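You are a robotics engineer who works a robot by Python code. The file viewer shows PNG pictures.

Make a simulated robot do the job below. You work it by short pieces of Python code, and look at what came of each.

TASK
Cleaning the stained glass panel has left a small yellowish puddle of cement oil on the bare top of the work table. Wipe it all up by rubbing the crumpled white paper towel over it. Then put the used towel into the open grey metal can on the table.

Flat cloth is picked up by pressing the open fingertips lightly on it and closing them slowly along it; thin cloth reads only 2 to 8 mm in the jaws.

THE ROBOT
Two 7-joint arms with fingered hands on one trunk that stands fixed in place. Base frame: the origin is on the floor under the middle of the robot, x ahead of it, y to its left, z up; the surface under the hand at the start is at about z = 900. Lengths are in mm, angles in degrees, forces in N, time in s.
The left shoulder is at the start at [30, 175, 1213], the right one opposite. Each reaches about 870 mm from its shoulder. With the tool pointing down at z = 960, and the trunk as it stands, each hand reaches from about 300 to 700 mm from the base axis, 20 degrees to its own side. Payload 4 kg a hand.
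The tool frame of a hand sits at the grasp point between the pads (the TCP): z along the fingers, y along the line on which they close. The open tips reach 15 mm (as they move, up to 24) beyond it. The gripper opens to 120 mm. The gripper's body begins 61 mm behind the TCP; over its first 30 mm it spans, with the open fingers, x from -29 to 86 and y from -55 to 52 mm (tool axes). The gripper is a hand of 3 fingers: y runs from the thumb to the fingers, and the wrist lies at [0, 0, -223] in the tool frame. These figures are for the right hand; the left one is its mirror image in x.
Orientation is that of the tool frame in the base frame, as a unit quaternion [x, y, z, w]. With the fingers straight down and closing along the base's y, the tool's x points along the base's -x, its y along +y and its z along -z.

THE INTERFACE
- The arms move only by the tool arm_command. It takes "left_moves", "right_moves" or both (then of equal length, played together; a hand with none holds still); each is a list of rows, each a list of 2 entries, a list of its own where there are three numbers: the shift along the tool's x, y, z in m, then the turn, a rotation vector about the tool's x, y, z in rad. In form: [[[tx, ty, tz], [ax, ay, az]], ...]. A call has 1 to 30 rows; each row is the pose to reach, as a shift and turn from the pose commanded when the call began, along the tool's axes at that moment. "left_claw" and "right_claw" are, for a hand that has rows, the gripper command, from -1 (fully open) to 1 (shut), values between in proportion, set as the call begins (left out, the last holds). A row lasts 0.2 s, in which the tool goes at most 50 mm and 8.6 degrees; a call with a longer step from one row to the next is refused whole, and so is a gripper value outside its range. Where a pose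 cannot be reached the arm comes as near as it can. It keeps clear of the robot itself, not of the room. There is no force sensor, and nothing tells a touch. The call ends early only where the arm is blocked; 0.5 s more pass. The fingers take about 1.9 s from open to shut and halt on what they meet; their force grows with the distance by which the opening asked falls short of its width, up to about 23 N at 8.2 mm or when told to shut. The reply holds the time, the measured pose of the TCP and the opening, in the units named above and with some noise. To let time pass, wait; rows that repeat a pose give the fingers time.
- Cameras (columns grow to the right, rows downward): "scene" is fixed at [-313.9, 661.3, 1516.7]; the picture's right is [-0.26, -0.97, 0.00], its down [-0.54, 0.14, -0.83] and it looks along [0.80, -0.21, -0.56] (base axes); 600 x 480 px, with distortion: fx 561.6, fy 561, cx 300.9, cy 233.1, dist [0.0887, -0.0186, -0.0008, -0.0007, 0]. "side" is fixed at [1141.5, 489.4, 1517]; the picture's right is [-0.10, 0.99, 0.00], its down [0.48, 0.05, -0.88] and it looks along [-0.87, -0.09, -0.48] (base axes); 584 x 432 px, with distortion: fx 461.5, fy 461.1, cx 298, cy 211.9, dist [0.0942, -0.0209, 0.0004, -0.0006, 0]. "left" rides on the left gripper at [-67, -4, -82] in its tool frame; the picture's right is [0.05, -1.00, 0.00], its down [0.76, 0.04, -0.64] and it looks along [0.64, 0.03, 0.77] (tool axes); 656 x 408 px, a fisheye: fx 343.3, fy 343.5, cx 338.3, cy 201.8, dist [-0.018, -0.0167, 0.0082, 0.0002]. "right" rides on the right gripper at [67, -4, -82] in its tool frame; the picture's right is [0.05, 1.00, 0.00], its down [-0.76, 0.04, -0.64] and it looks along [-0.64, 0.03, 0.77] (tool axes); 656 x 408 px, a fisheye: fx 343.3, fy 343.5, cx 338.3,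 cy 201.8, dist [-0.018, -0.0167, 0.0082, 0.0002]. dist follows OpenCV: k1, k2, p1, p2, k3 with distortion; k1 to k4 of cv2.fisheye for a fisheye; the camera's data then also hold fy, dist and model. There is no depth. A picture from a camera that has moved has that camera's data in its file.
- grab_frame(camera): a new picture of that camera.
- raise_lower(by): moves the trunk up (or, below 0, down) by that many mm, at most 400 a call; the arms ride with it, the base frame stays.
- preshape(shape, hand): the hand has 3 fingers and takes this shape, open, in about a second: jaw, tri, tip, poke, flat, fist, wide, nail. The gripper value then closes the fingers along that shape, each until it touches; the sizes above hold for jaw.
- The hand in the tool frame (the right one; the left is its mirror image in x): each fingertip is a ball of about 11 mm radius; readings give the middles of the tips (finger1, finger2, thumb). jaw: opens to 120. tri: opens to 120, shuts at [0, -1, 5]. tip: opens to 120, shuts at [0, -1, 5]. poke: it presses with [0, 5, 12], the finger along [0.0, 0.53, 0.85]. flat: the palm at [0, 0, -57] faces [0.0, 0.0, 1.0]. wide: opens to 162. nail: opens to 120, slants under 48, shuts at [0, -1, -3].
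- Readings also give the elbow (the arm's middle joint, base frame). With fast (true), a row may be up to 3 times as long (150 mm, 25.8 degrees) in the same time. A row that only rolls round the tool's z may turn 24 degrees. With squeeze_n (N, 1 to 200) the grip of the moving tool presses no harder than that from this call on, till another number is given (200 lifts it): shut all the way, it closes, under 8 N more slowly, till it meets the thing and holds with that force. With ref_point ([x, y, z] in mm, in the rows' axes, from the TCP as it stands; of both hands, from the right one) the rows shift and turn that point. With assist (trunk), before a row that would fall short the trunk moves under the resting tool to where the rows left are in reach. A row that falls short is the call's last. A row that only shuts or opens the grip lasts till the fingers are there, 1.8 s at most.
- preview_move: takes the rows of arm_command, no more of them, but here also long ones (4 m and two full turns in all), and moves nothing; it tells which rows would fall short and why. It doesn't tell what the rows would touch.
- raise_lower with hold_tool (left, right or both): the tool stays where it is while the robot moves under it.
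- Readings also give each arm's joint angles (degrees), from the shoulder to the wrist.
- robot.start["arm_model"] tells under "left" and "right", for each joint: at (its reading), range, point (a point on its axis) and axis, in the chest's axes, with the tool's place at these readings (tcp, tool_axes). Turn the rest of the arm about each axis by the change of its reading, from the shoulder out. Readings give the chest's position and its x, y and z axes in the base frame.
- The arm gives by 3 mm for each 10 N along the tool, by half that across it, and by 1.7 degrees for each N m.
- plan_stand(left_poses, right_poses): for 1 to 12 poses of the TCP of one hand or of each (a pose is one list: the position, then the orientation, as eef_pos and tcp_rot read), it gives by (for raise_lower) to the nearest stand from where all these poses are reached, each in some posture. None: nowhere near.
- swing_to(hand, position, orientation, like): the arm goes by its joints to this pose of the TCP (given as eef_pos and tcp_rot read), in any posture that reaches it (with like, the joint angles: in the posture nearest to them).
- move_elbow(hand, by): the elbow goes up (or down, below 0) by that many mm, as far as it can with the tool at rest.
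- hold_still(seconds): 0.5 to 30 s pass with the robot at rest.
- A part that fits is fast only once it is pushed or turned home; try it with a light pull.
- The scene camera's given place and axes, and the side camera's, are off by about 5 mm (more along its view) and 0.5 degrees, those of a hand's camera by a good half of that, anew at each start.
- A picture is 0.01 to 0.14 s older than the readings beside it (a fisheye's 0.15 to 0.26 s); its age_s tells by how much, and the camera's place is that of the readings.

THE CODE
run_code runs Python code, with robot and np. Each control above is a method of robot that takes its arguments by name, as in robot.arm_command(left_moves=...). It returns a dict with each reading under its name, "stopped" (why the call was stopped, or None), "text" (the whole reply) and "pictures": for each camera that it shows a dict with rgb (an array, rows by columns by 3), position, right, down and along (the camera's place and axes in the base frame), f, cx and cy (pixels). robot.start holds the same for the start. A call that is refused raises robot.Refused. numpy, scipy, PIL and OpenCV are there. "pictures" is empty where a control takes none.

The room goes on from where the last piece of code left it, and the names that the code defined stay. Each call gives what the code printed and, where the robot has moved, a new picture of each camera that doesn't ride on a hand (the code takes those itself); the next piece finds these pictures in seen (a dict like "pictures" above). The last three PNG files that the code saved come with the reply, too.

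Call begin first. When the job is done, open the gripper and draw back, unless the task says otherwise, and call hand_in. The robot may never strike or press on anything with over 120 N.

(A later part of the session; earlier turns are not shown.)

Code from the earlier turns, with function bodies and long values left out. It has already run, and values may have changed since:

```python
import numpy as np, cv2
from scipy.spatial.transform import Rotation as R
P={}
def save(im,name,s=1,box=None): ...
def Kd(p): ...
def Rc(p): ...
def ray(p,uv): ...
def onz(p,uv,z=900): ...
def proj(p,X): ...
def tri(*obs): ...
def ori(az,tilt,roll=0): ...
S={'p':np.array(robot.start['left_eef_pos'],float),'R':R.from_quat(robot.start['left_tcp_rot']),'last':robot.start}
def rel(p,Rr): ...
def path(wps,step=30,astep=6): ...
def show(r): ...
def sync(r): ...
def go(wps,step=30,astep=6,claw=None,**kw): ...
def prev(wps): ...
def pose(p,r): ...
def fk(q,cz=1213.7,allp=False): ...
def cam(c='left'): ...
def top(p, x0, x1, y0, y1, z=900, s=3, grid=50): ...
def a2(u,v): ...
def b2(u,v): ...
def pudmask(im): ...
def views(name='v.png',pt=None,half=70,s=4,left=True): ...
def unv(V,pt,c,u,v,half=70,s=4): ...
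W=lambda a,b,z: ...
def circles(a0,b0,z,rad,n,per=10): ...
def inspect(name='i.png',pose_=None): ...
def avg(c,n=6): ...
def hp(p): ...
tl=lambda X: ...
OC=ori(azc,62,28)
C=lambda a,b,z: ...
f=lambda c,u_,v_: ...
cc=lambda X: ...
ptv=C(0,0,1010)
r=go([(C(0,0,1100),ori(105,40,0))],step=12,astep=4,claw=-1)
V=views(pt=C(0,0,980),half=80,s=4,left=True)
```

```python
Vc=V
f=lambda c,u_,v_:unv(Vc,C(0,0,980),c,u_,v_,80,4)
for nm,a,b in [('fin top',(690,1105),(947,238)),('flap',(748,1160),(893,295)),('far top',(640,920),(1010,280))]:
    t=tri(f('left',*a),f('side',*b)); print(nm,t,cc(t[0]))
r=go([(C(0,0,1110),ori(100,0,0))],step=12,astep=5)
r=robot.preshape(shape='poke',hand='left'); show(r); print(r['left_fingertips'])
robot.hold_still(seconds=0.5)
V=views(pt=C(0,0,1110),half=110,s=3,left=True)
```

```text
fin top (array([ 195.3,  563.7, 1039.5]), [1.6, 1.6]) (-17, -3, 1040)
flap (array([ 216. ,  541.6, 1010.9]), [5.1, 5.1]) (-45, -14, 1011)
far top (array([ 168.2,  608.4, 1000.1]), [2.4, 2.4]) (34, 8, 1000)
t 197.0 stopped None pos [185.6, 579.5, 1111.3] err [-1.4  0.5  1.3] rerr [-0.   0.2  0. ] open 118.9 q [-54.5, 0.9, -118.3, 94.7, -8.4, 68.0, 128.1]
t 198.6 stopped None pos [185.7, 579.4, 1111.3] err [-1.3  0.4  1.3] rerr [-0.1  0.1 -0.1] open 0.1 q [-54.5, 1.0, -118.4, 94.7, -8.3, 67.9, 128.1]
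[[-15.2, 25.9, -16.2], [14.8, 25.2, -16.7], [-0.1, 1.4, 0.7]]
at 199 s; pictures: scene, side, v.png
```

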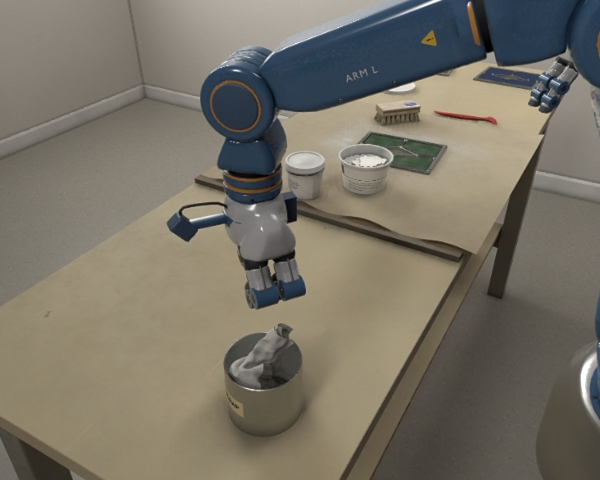

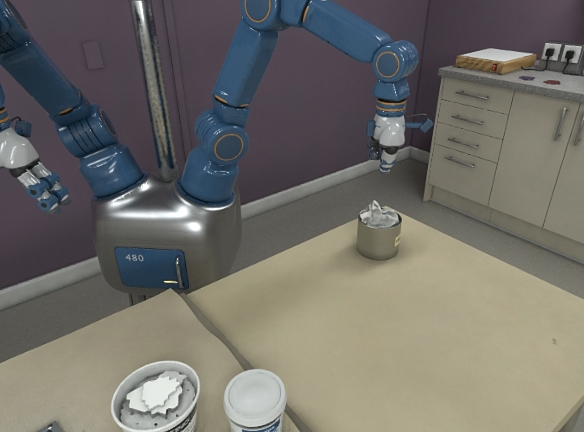

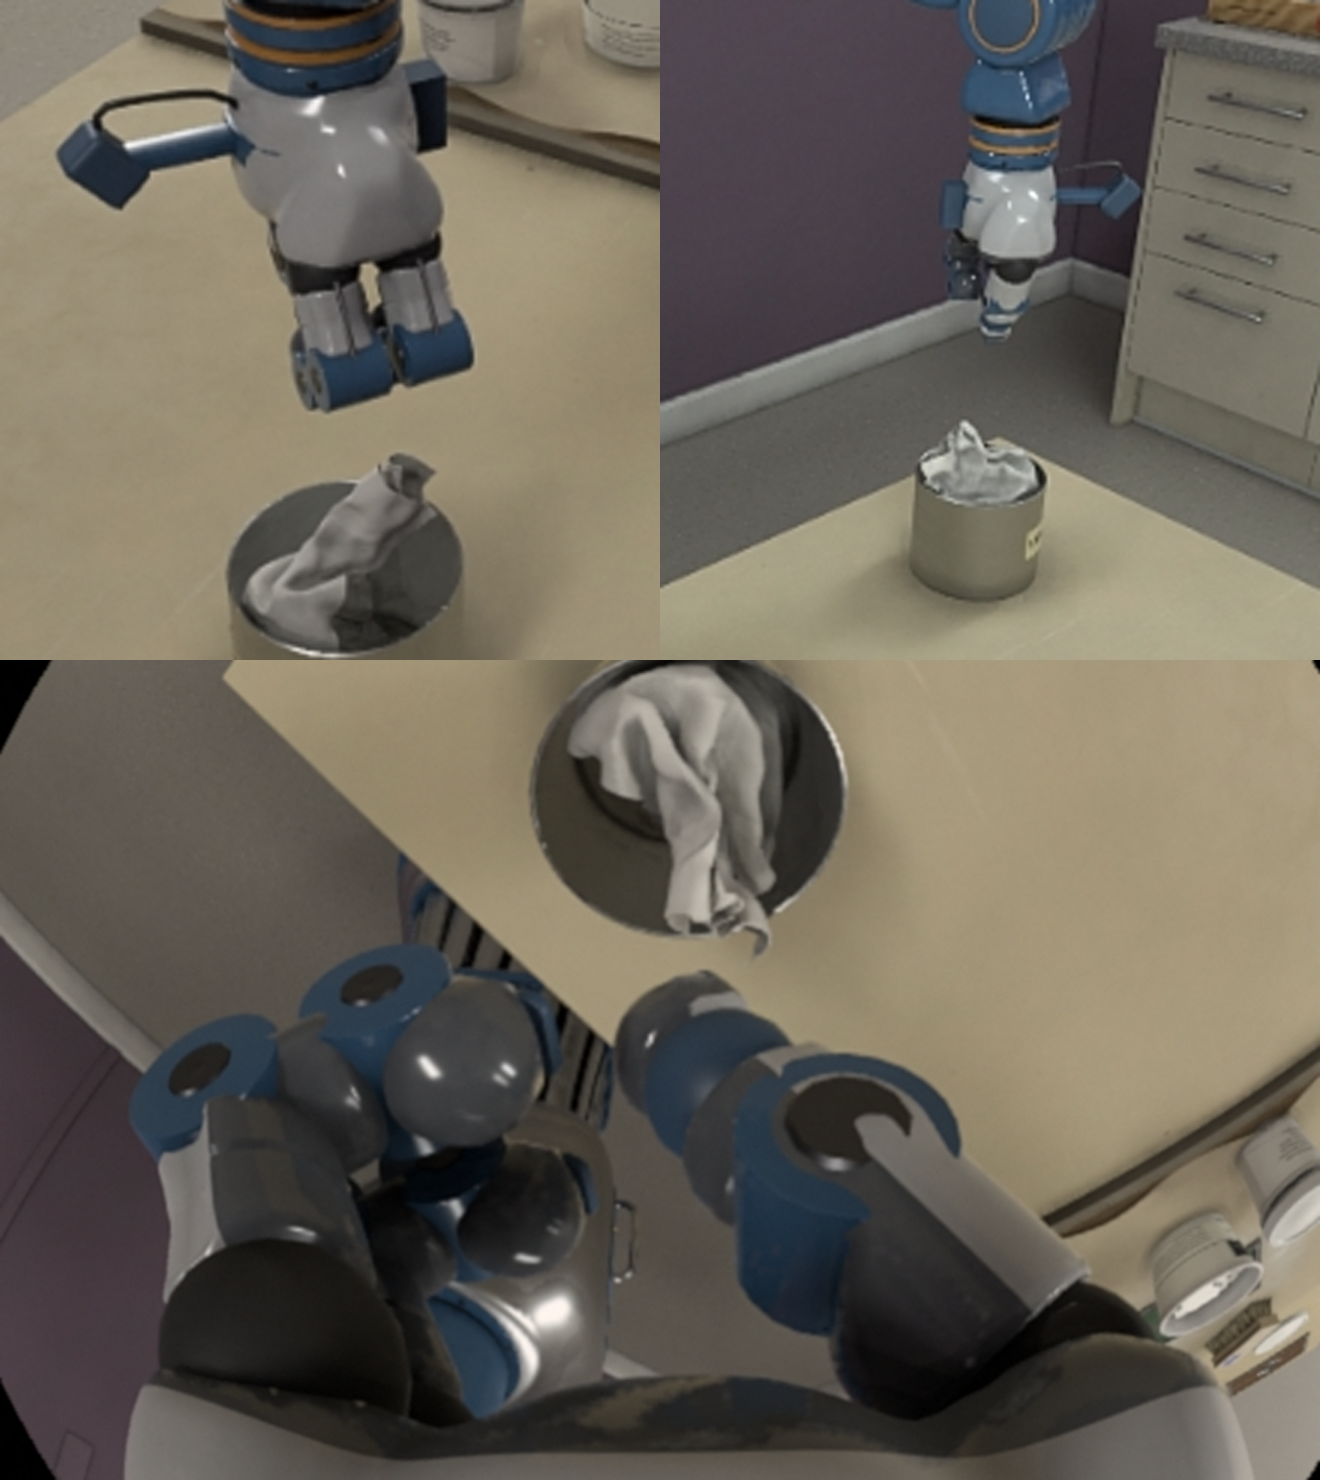

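```python
go([(C(0,0,1125),None)],step=15)
r=robot.preshape(shape='jaw',hand='left'); show(r)
OP=ori(32,0)*R.from_euler('x',20,degrees=True)
F=lambda p: np.array(p,float)-OP.apply([0,71,5])
print(F((200,558,1085)))
prev([(F((200,558,1100)),OP),(F((187,579,955)),OP)])
r=go([(F((200,558,1100)),OP)],step=15,astep=5,claw=-1)
r=go([(F((200,558,1065)),OP)],step=12)
robot.hold_still(seconds=0.5)
def tips():
    r=S['last']; return np.array(r['left_eef_pos'])+R.from_quat(r['left_tcp_rot']).apply(r['left_fingertips'])
print(tips())
V=views(pt=C(0,0,1010),half=90,s=3,left=True)
```

```text
t 199.9 stopped None pos [186.4, 578.3, 1126.2] err [-0.6 -0.7  1.2] rerr [-0.1  0.1 -0.1] open 0.1 q [-53.6, 3.0, -118.8, 93.2, -6.0, 70.2, 126.3]
t 200.8 stopped None pos [186.5, 578.2, 1126.1] err [-0.5 -0.8  1.1] rerr [-0.1  0.1 -0.1] open 118.4 q [-53.6, 2.9, -118.8, 93.2, -6.1, 70.2, 126.3]
[ 234.4  502.9 1114. ]
every row is in reach
left fingertips at the last pose, as now bent (base frame): [[202.0, 585.0, 956.0], [176.0, 568.0, 956.0], [255.0, 470.0, 1003.0]]
t 205.0 stopped None pos [233.7, 503.6, 1129.0] err [-0.7  0.7  0. ] rerr [0.1 0.1 0. ] open 118.8 q [-58.9, 3.3, -122.6, 95.9, 11.1, 78.8, 55.1]
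t 205.9 stopped None pos [234.0, 504.6, 1094.9] err [-0.4  1.7  0.9] rerr [0.2 0.2 0. ] open 118.8 q [-58.7, -0.3, -120.3, 100.1, 8.1, 72.5, 56.6]
[[ 212.3  567.4 1065.8]
 [ 186.4  551.9 1065.5]
 [ 270.3  446.7 1117. ]]
at 206 s; pictures: scene, side, v.png
```

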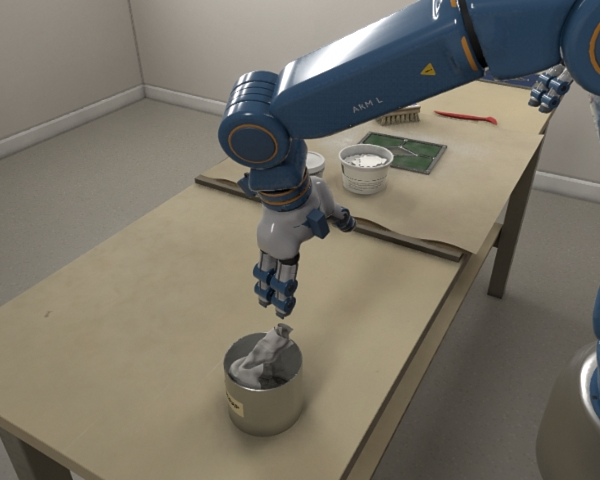

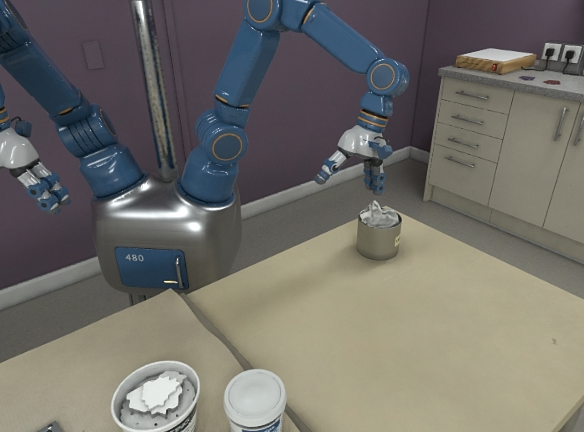

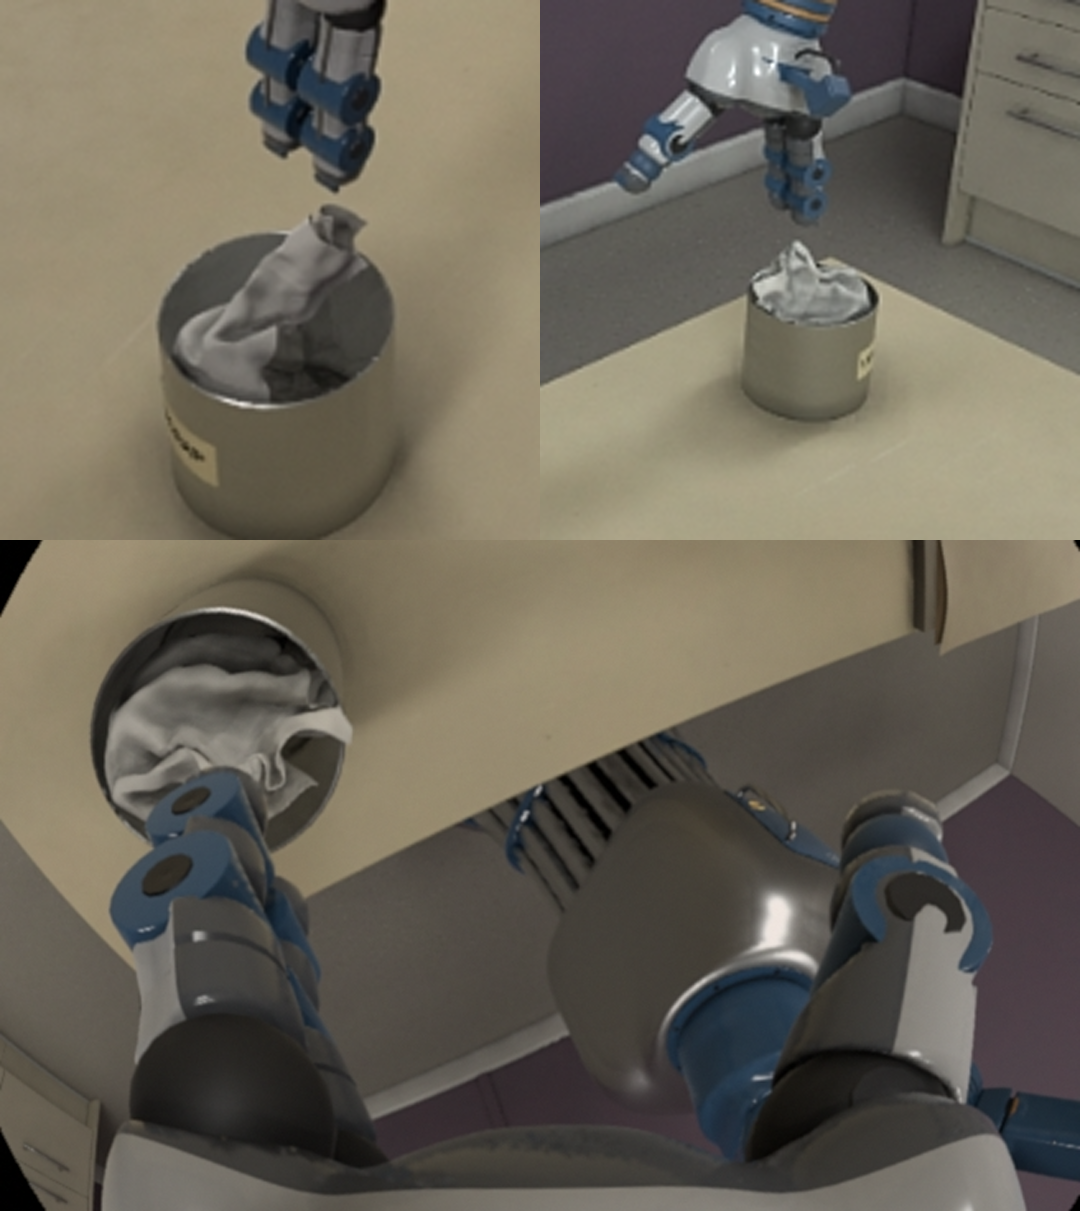

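```python
r=go([(F((202,552,1055)),OP),(F((199,557,1030)),OP),(F((191,571,1000)),OP)],step=6)
robot.hold_still(seconds=0.5); print(tips())
V=views(pt=C(0,0,1000),half=90,s=3,left=True)
```

```text
t 209.4 stopped None pos [225.0, 516.9, 1030.3] err [-0.4  1.   1.3] rerr [0.1 0.1 0. ] open 118.8 q [-64.7, -10.1, -124.0, 103.5, -0.7, 63.1, 60.2]
[[ 203.3  579.7 1001.3]
 [ 177.4  564.3 1001. ]
 [ 261.3  458.9 1052.3]]
at 210 s; pictures: scene, side, v.png
```

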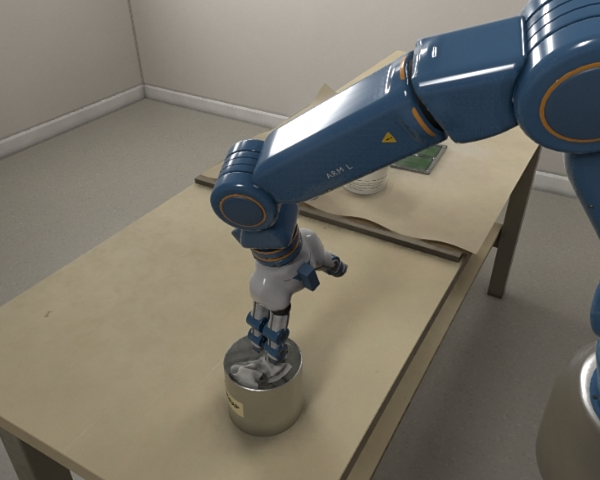

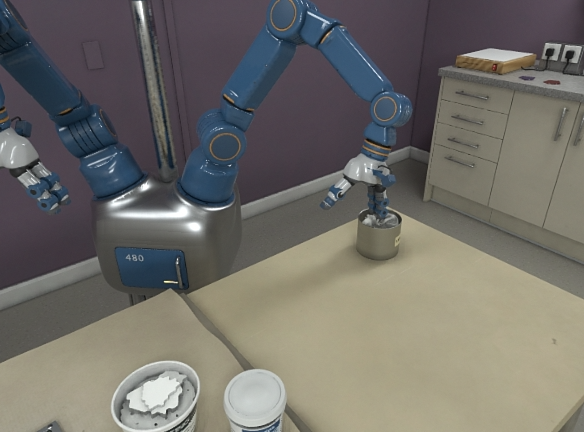

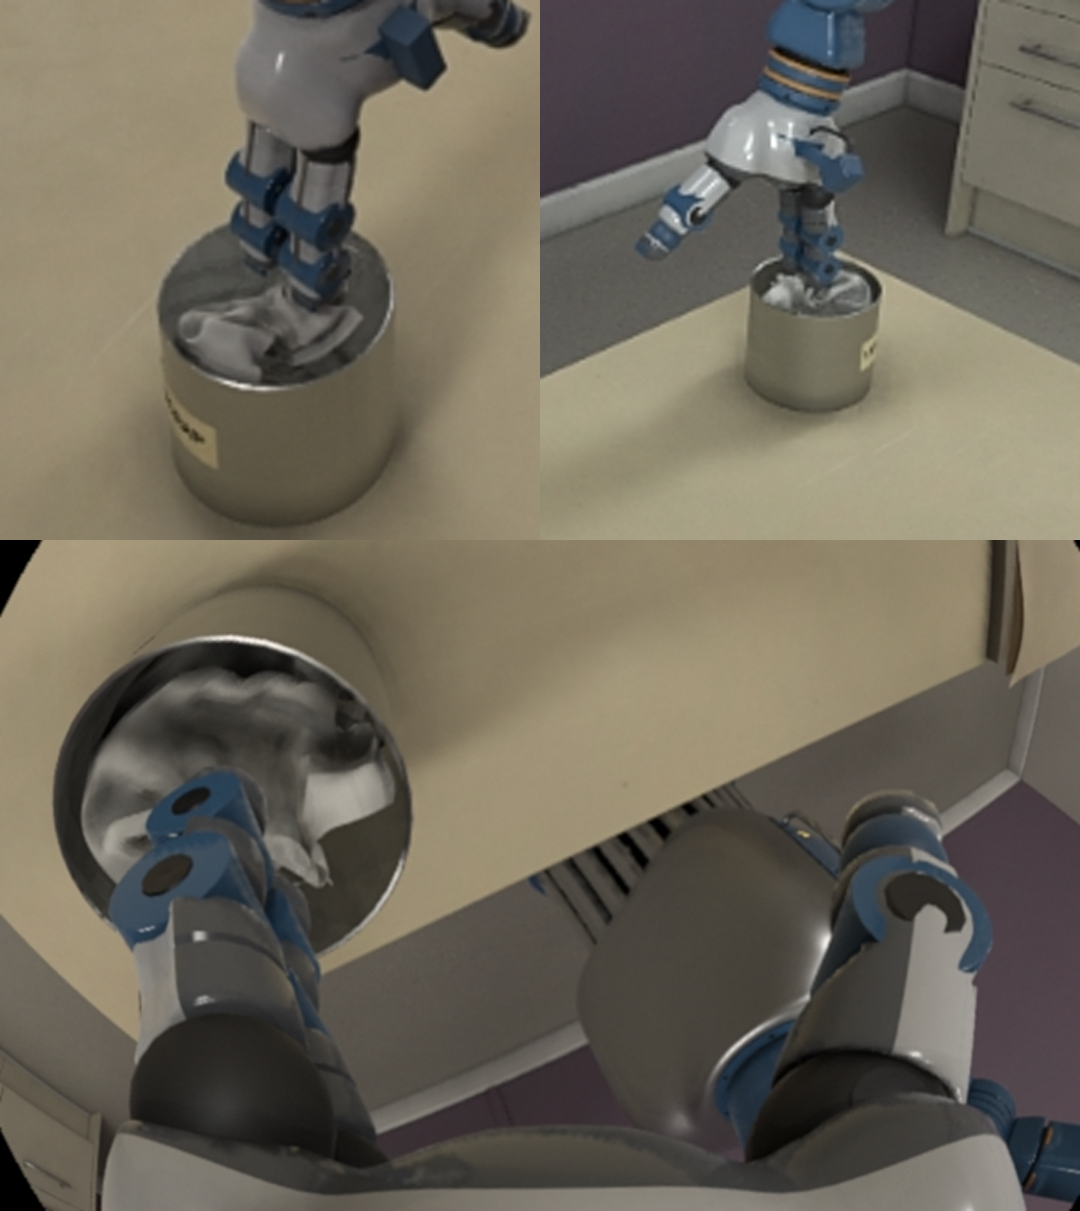

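```python
r=go([(F((187,579,985)),OP),(F((187,579,948)),OP)],step=6)
robot.hold_still(seconds=1); print(tips())
V=views('a.png',pt=C(0,0,1000),half=90,s=3,left=True)
r=go([(F((187,579,1010)),OP)],step=7)
r=go([(F((187,579,1065)),OP)],step=14)
robot.hold_still(seconds=1)
V=views(pt=C(0,0,1000),half=90,s=3,left=True)
```

```text
t 212.3 stopped None pos [220.4, 524.2, 978.3] err [-1.   0.3  1.3] rerr [0.2 0.2 0. ] open 118.8 q [-65.9, -18.7, -123.5, 105.3, -9.3, 56.7, 64.7]
[[ 198.7  587.   949.2]
 [ 172.8  571.5  948.9]
 [ 256.7  466.3 1000.4]]
t 215.4 stopped None pos [218.7, 524.1, 1039.6] err [-2.7  0.2  0.6] rerr [0.1 0.1 0. ] open 118.8 q [-59.4, -10.9, -118.6, 101.7, -2.0, 65.3, 60.6]
t 216.5 stopped None pos [222.2, 523.4, 1093.9] err [ 0.8 -0.5 -0.1] rerr [0.1 0.1 0. ] open 118.8 q [-54.6, -4.3, -116.0, 96.7, 4.2, 74.0, 57.6]
at 218 s; pictures: scene, side, a.png, v.png
```

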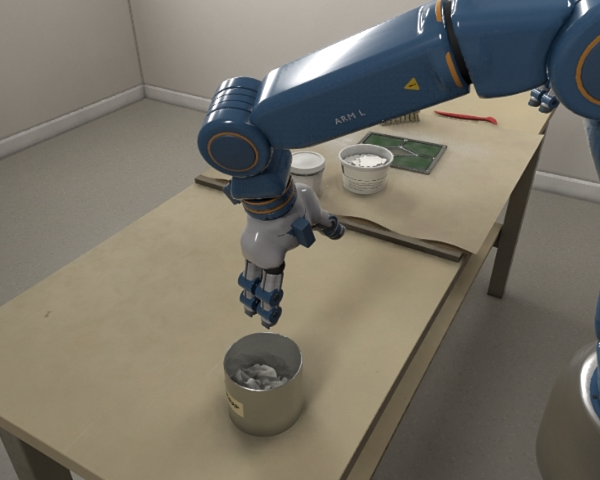

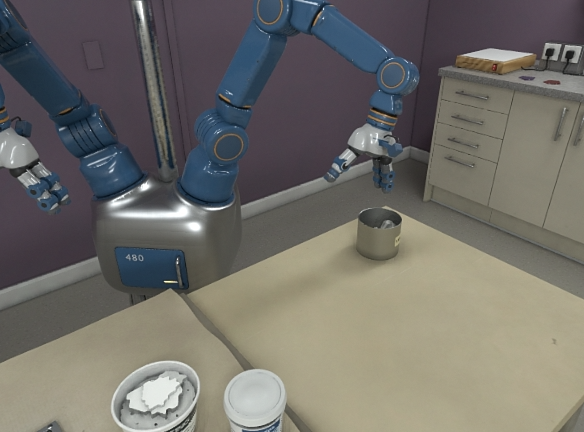

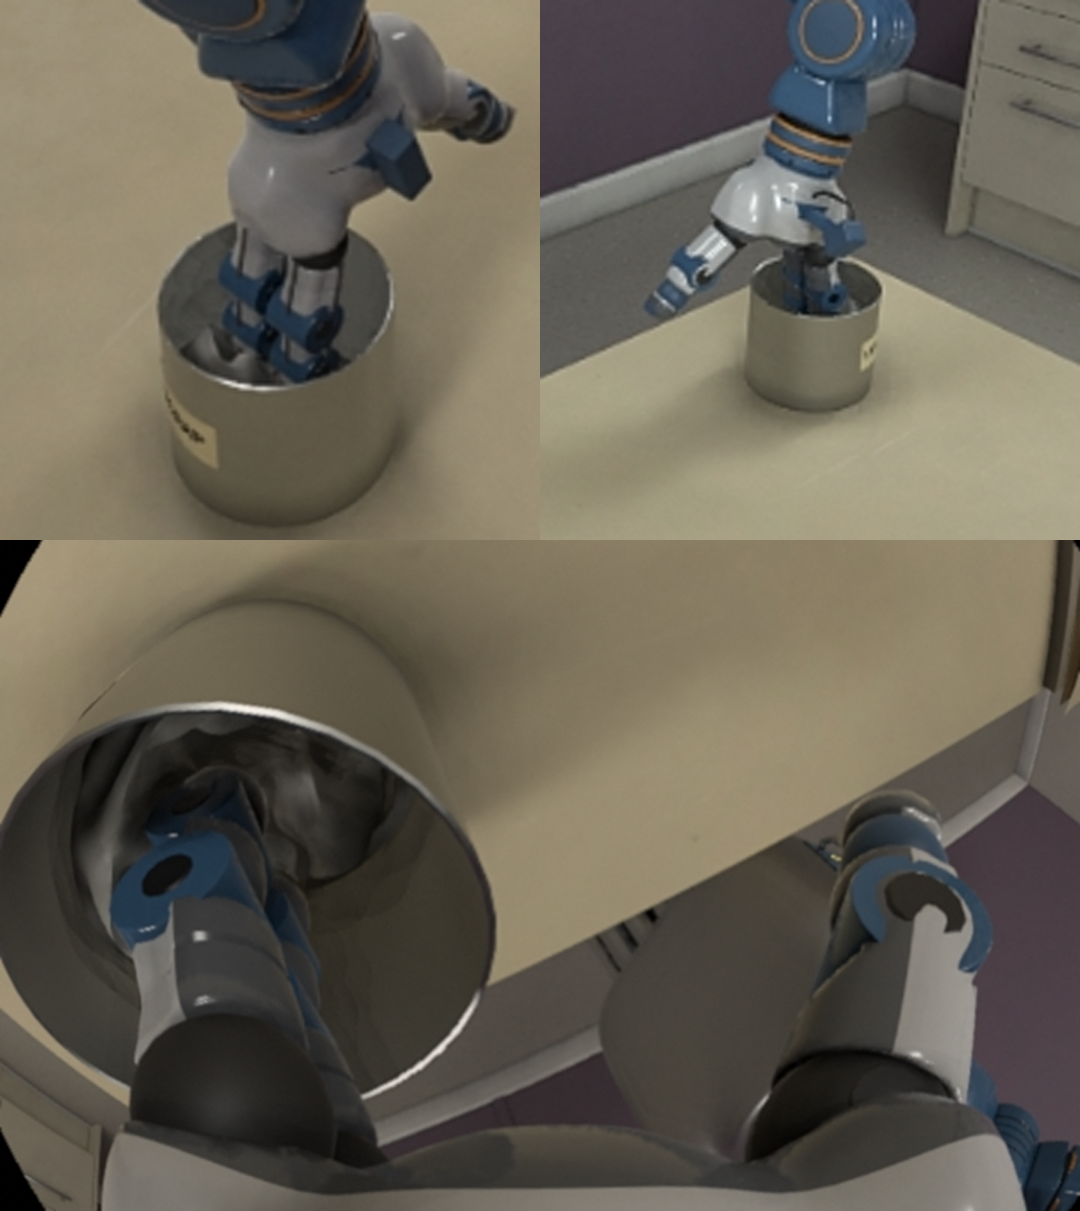

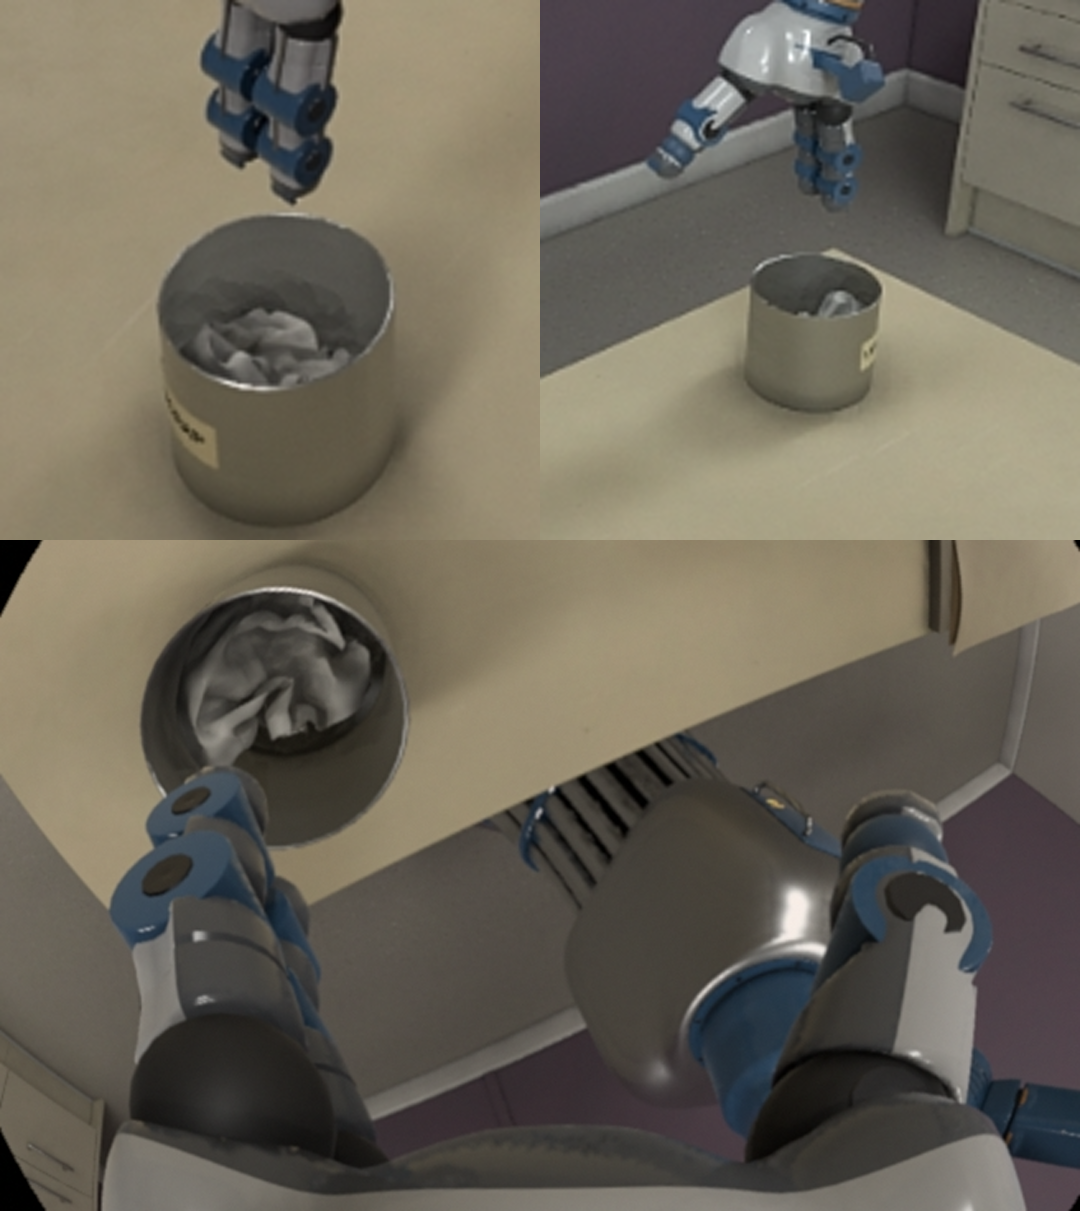

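```python
r=go([((260,520,1140),ori(40,10)),((400,620,1100),ori(50,35)),(W(-25,0,1010),ori(55,45))],step=25,astep=5)
robot.hold_still(seconds=0.8)
LF=cam(); save(LF,'left.png',2)
t=top(LF,378,538,690,850,901,3,0).astype(np.float32); g=cv2.GaussianBlur(t.mean(2),(0,0),1.5); g=g/cv2.GaussianBlur(g,(0,0),40)
save(np.hstack([t.astype(np.uint8),np.repeat(np.clip(128+(g-1)*2500,0,255).astype(np.uint8)[...,None],3,2)]),'a.png')
```

```text
t 222.1 stopped None pos [444.6, 750.1, 1012.2] err [0.4 0.6 2.2] rerr [0.1 0.1 0.2] open 118.8 q [26.2, 38.4, -42.2, 74.2, 43.3, 15.3, 57.4]
at 223 s; pictures: scene, side, left.png, a.png
```

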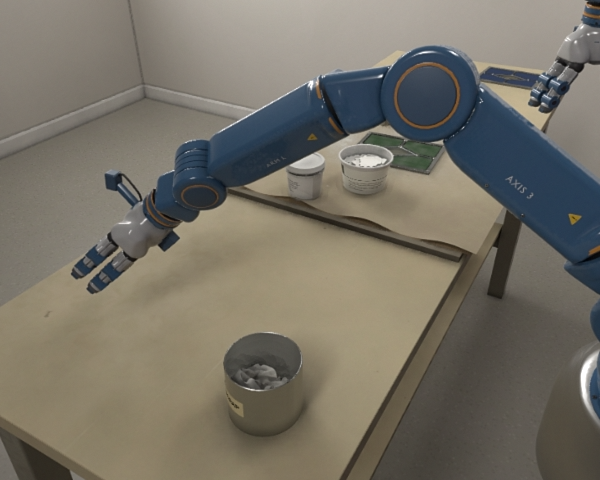

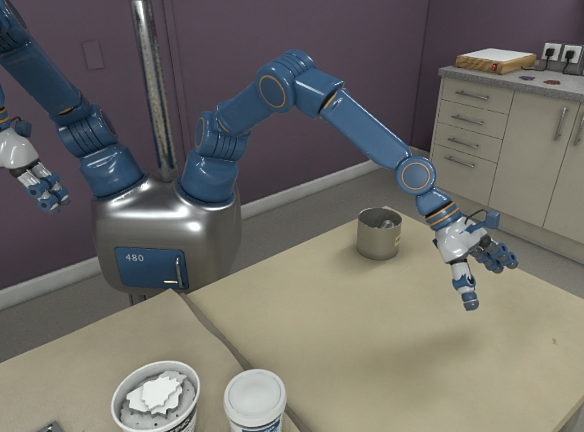

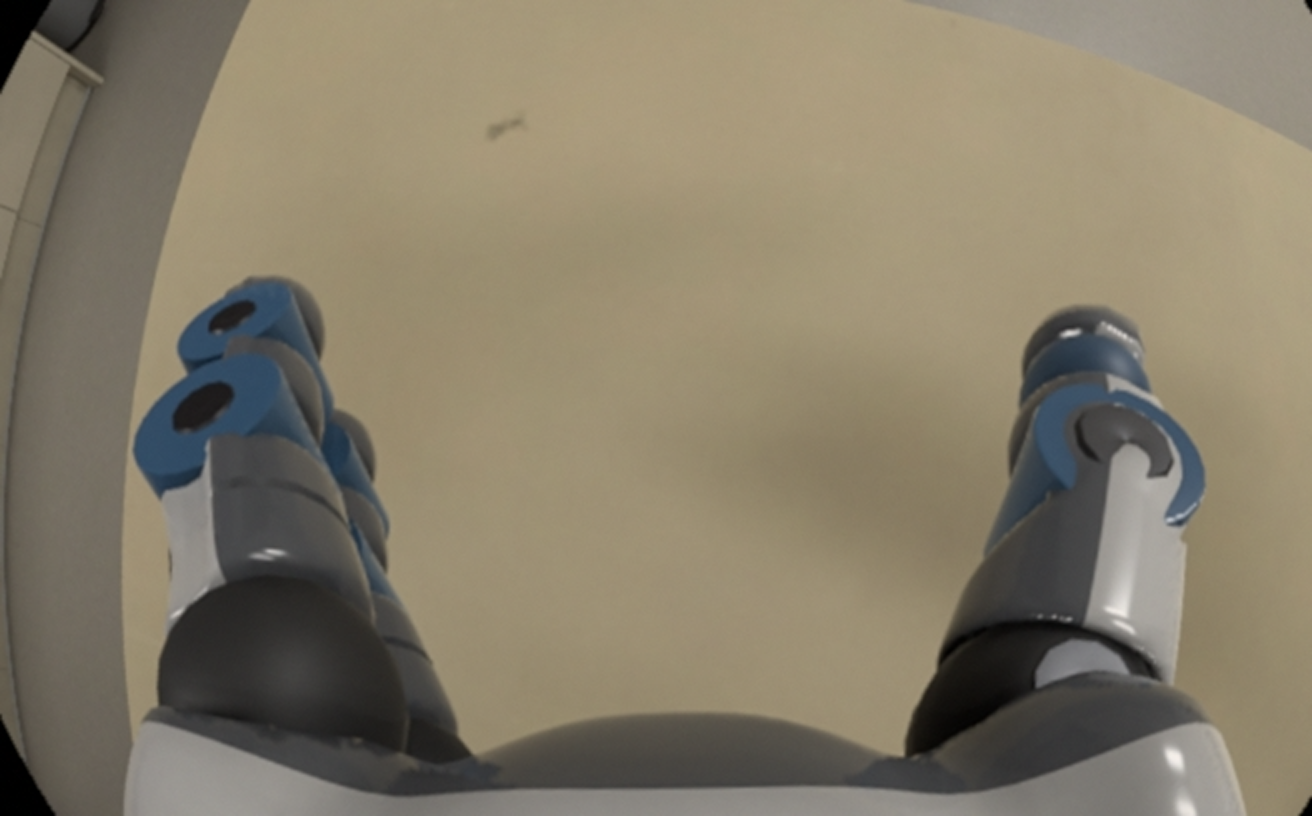

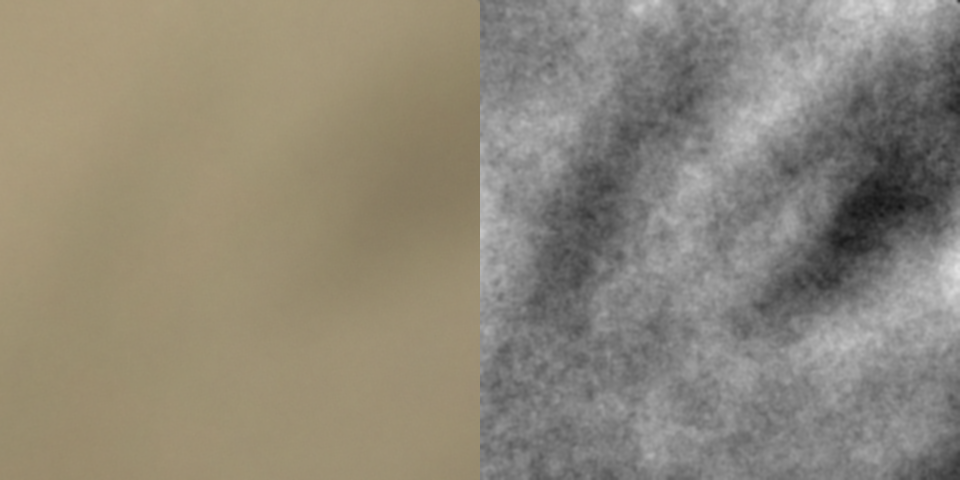

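```python
r=go([((420,640,1100),ori(45,30)),((372,465,1106),ori(10,0))],step=30,astep=6)
r=robot.raise_lower(by=100); S['p']=S['p']+[0,0,100]; show(r)
robot.hold_still(seconds=2)
E={c:cam(c) for c in ('scene','side')}
save(np.hstack([P['scene']['rgb'],E['scene']['rgb']]),'a.png',1.2)
save(np.vstack([np.hstack([hp(P[c]),hp(E[c])]) for c in ('scene','side')]),'b.png',0.9)
```

```text
t 225.9 stopped None pos [370.0, 464.8, 1106.2] err [-2.  -0.2  0.2] rerr [-0.   0.2  0.2] open 118.8 q [-21.7, 16.1, -64.4, 92.1, -0.8, 67.8, 60.0]
t 227.6 stopped None pos [372.0, 465.5, 1204.8] err [ 0.   0.5 -1.2] rerr [0.1 0.1 0.2] open 118.8 q [-21.7, 16.5, -64.7, 91.9, -0.3, 67.9, 59.7]
at 230 s; pictures: scene, side, a.png, b.png
```

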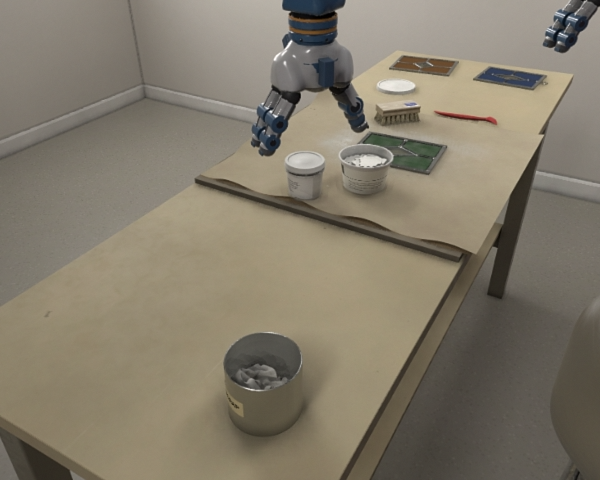

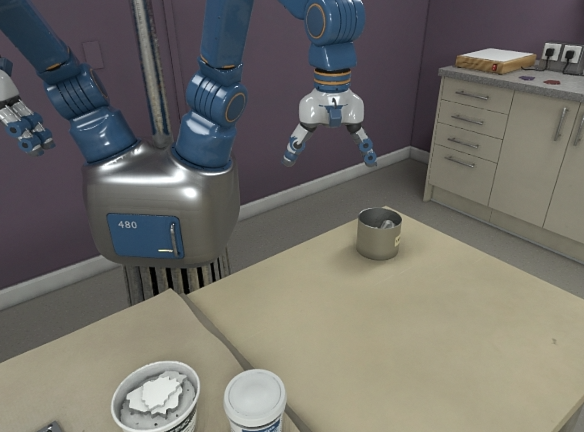

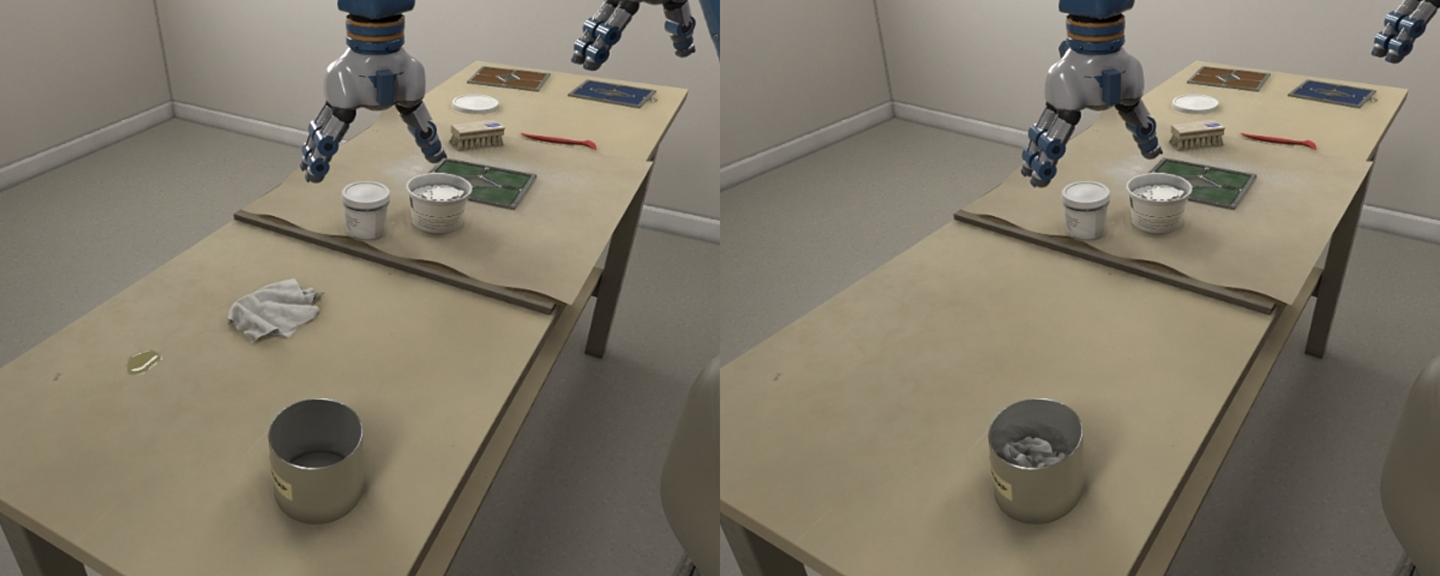

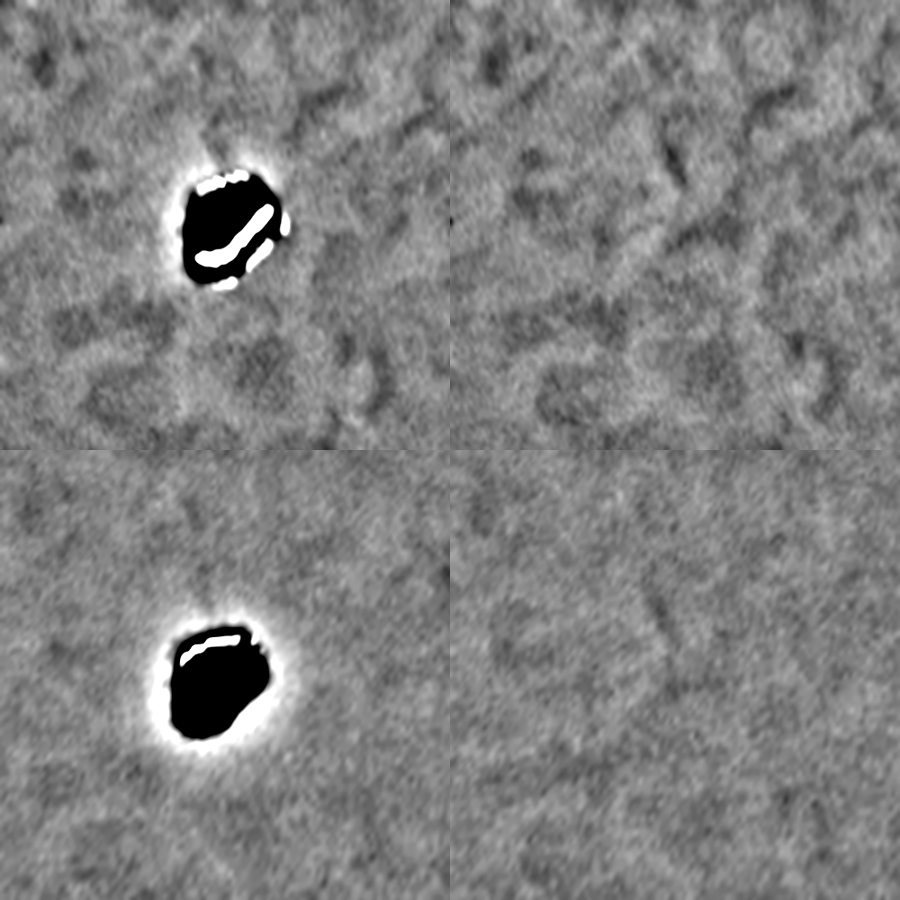

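Request:
hand_in()

```text
Handed in.
```

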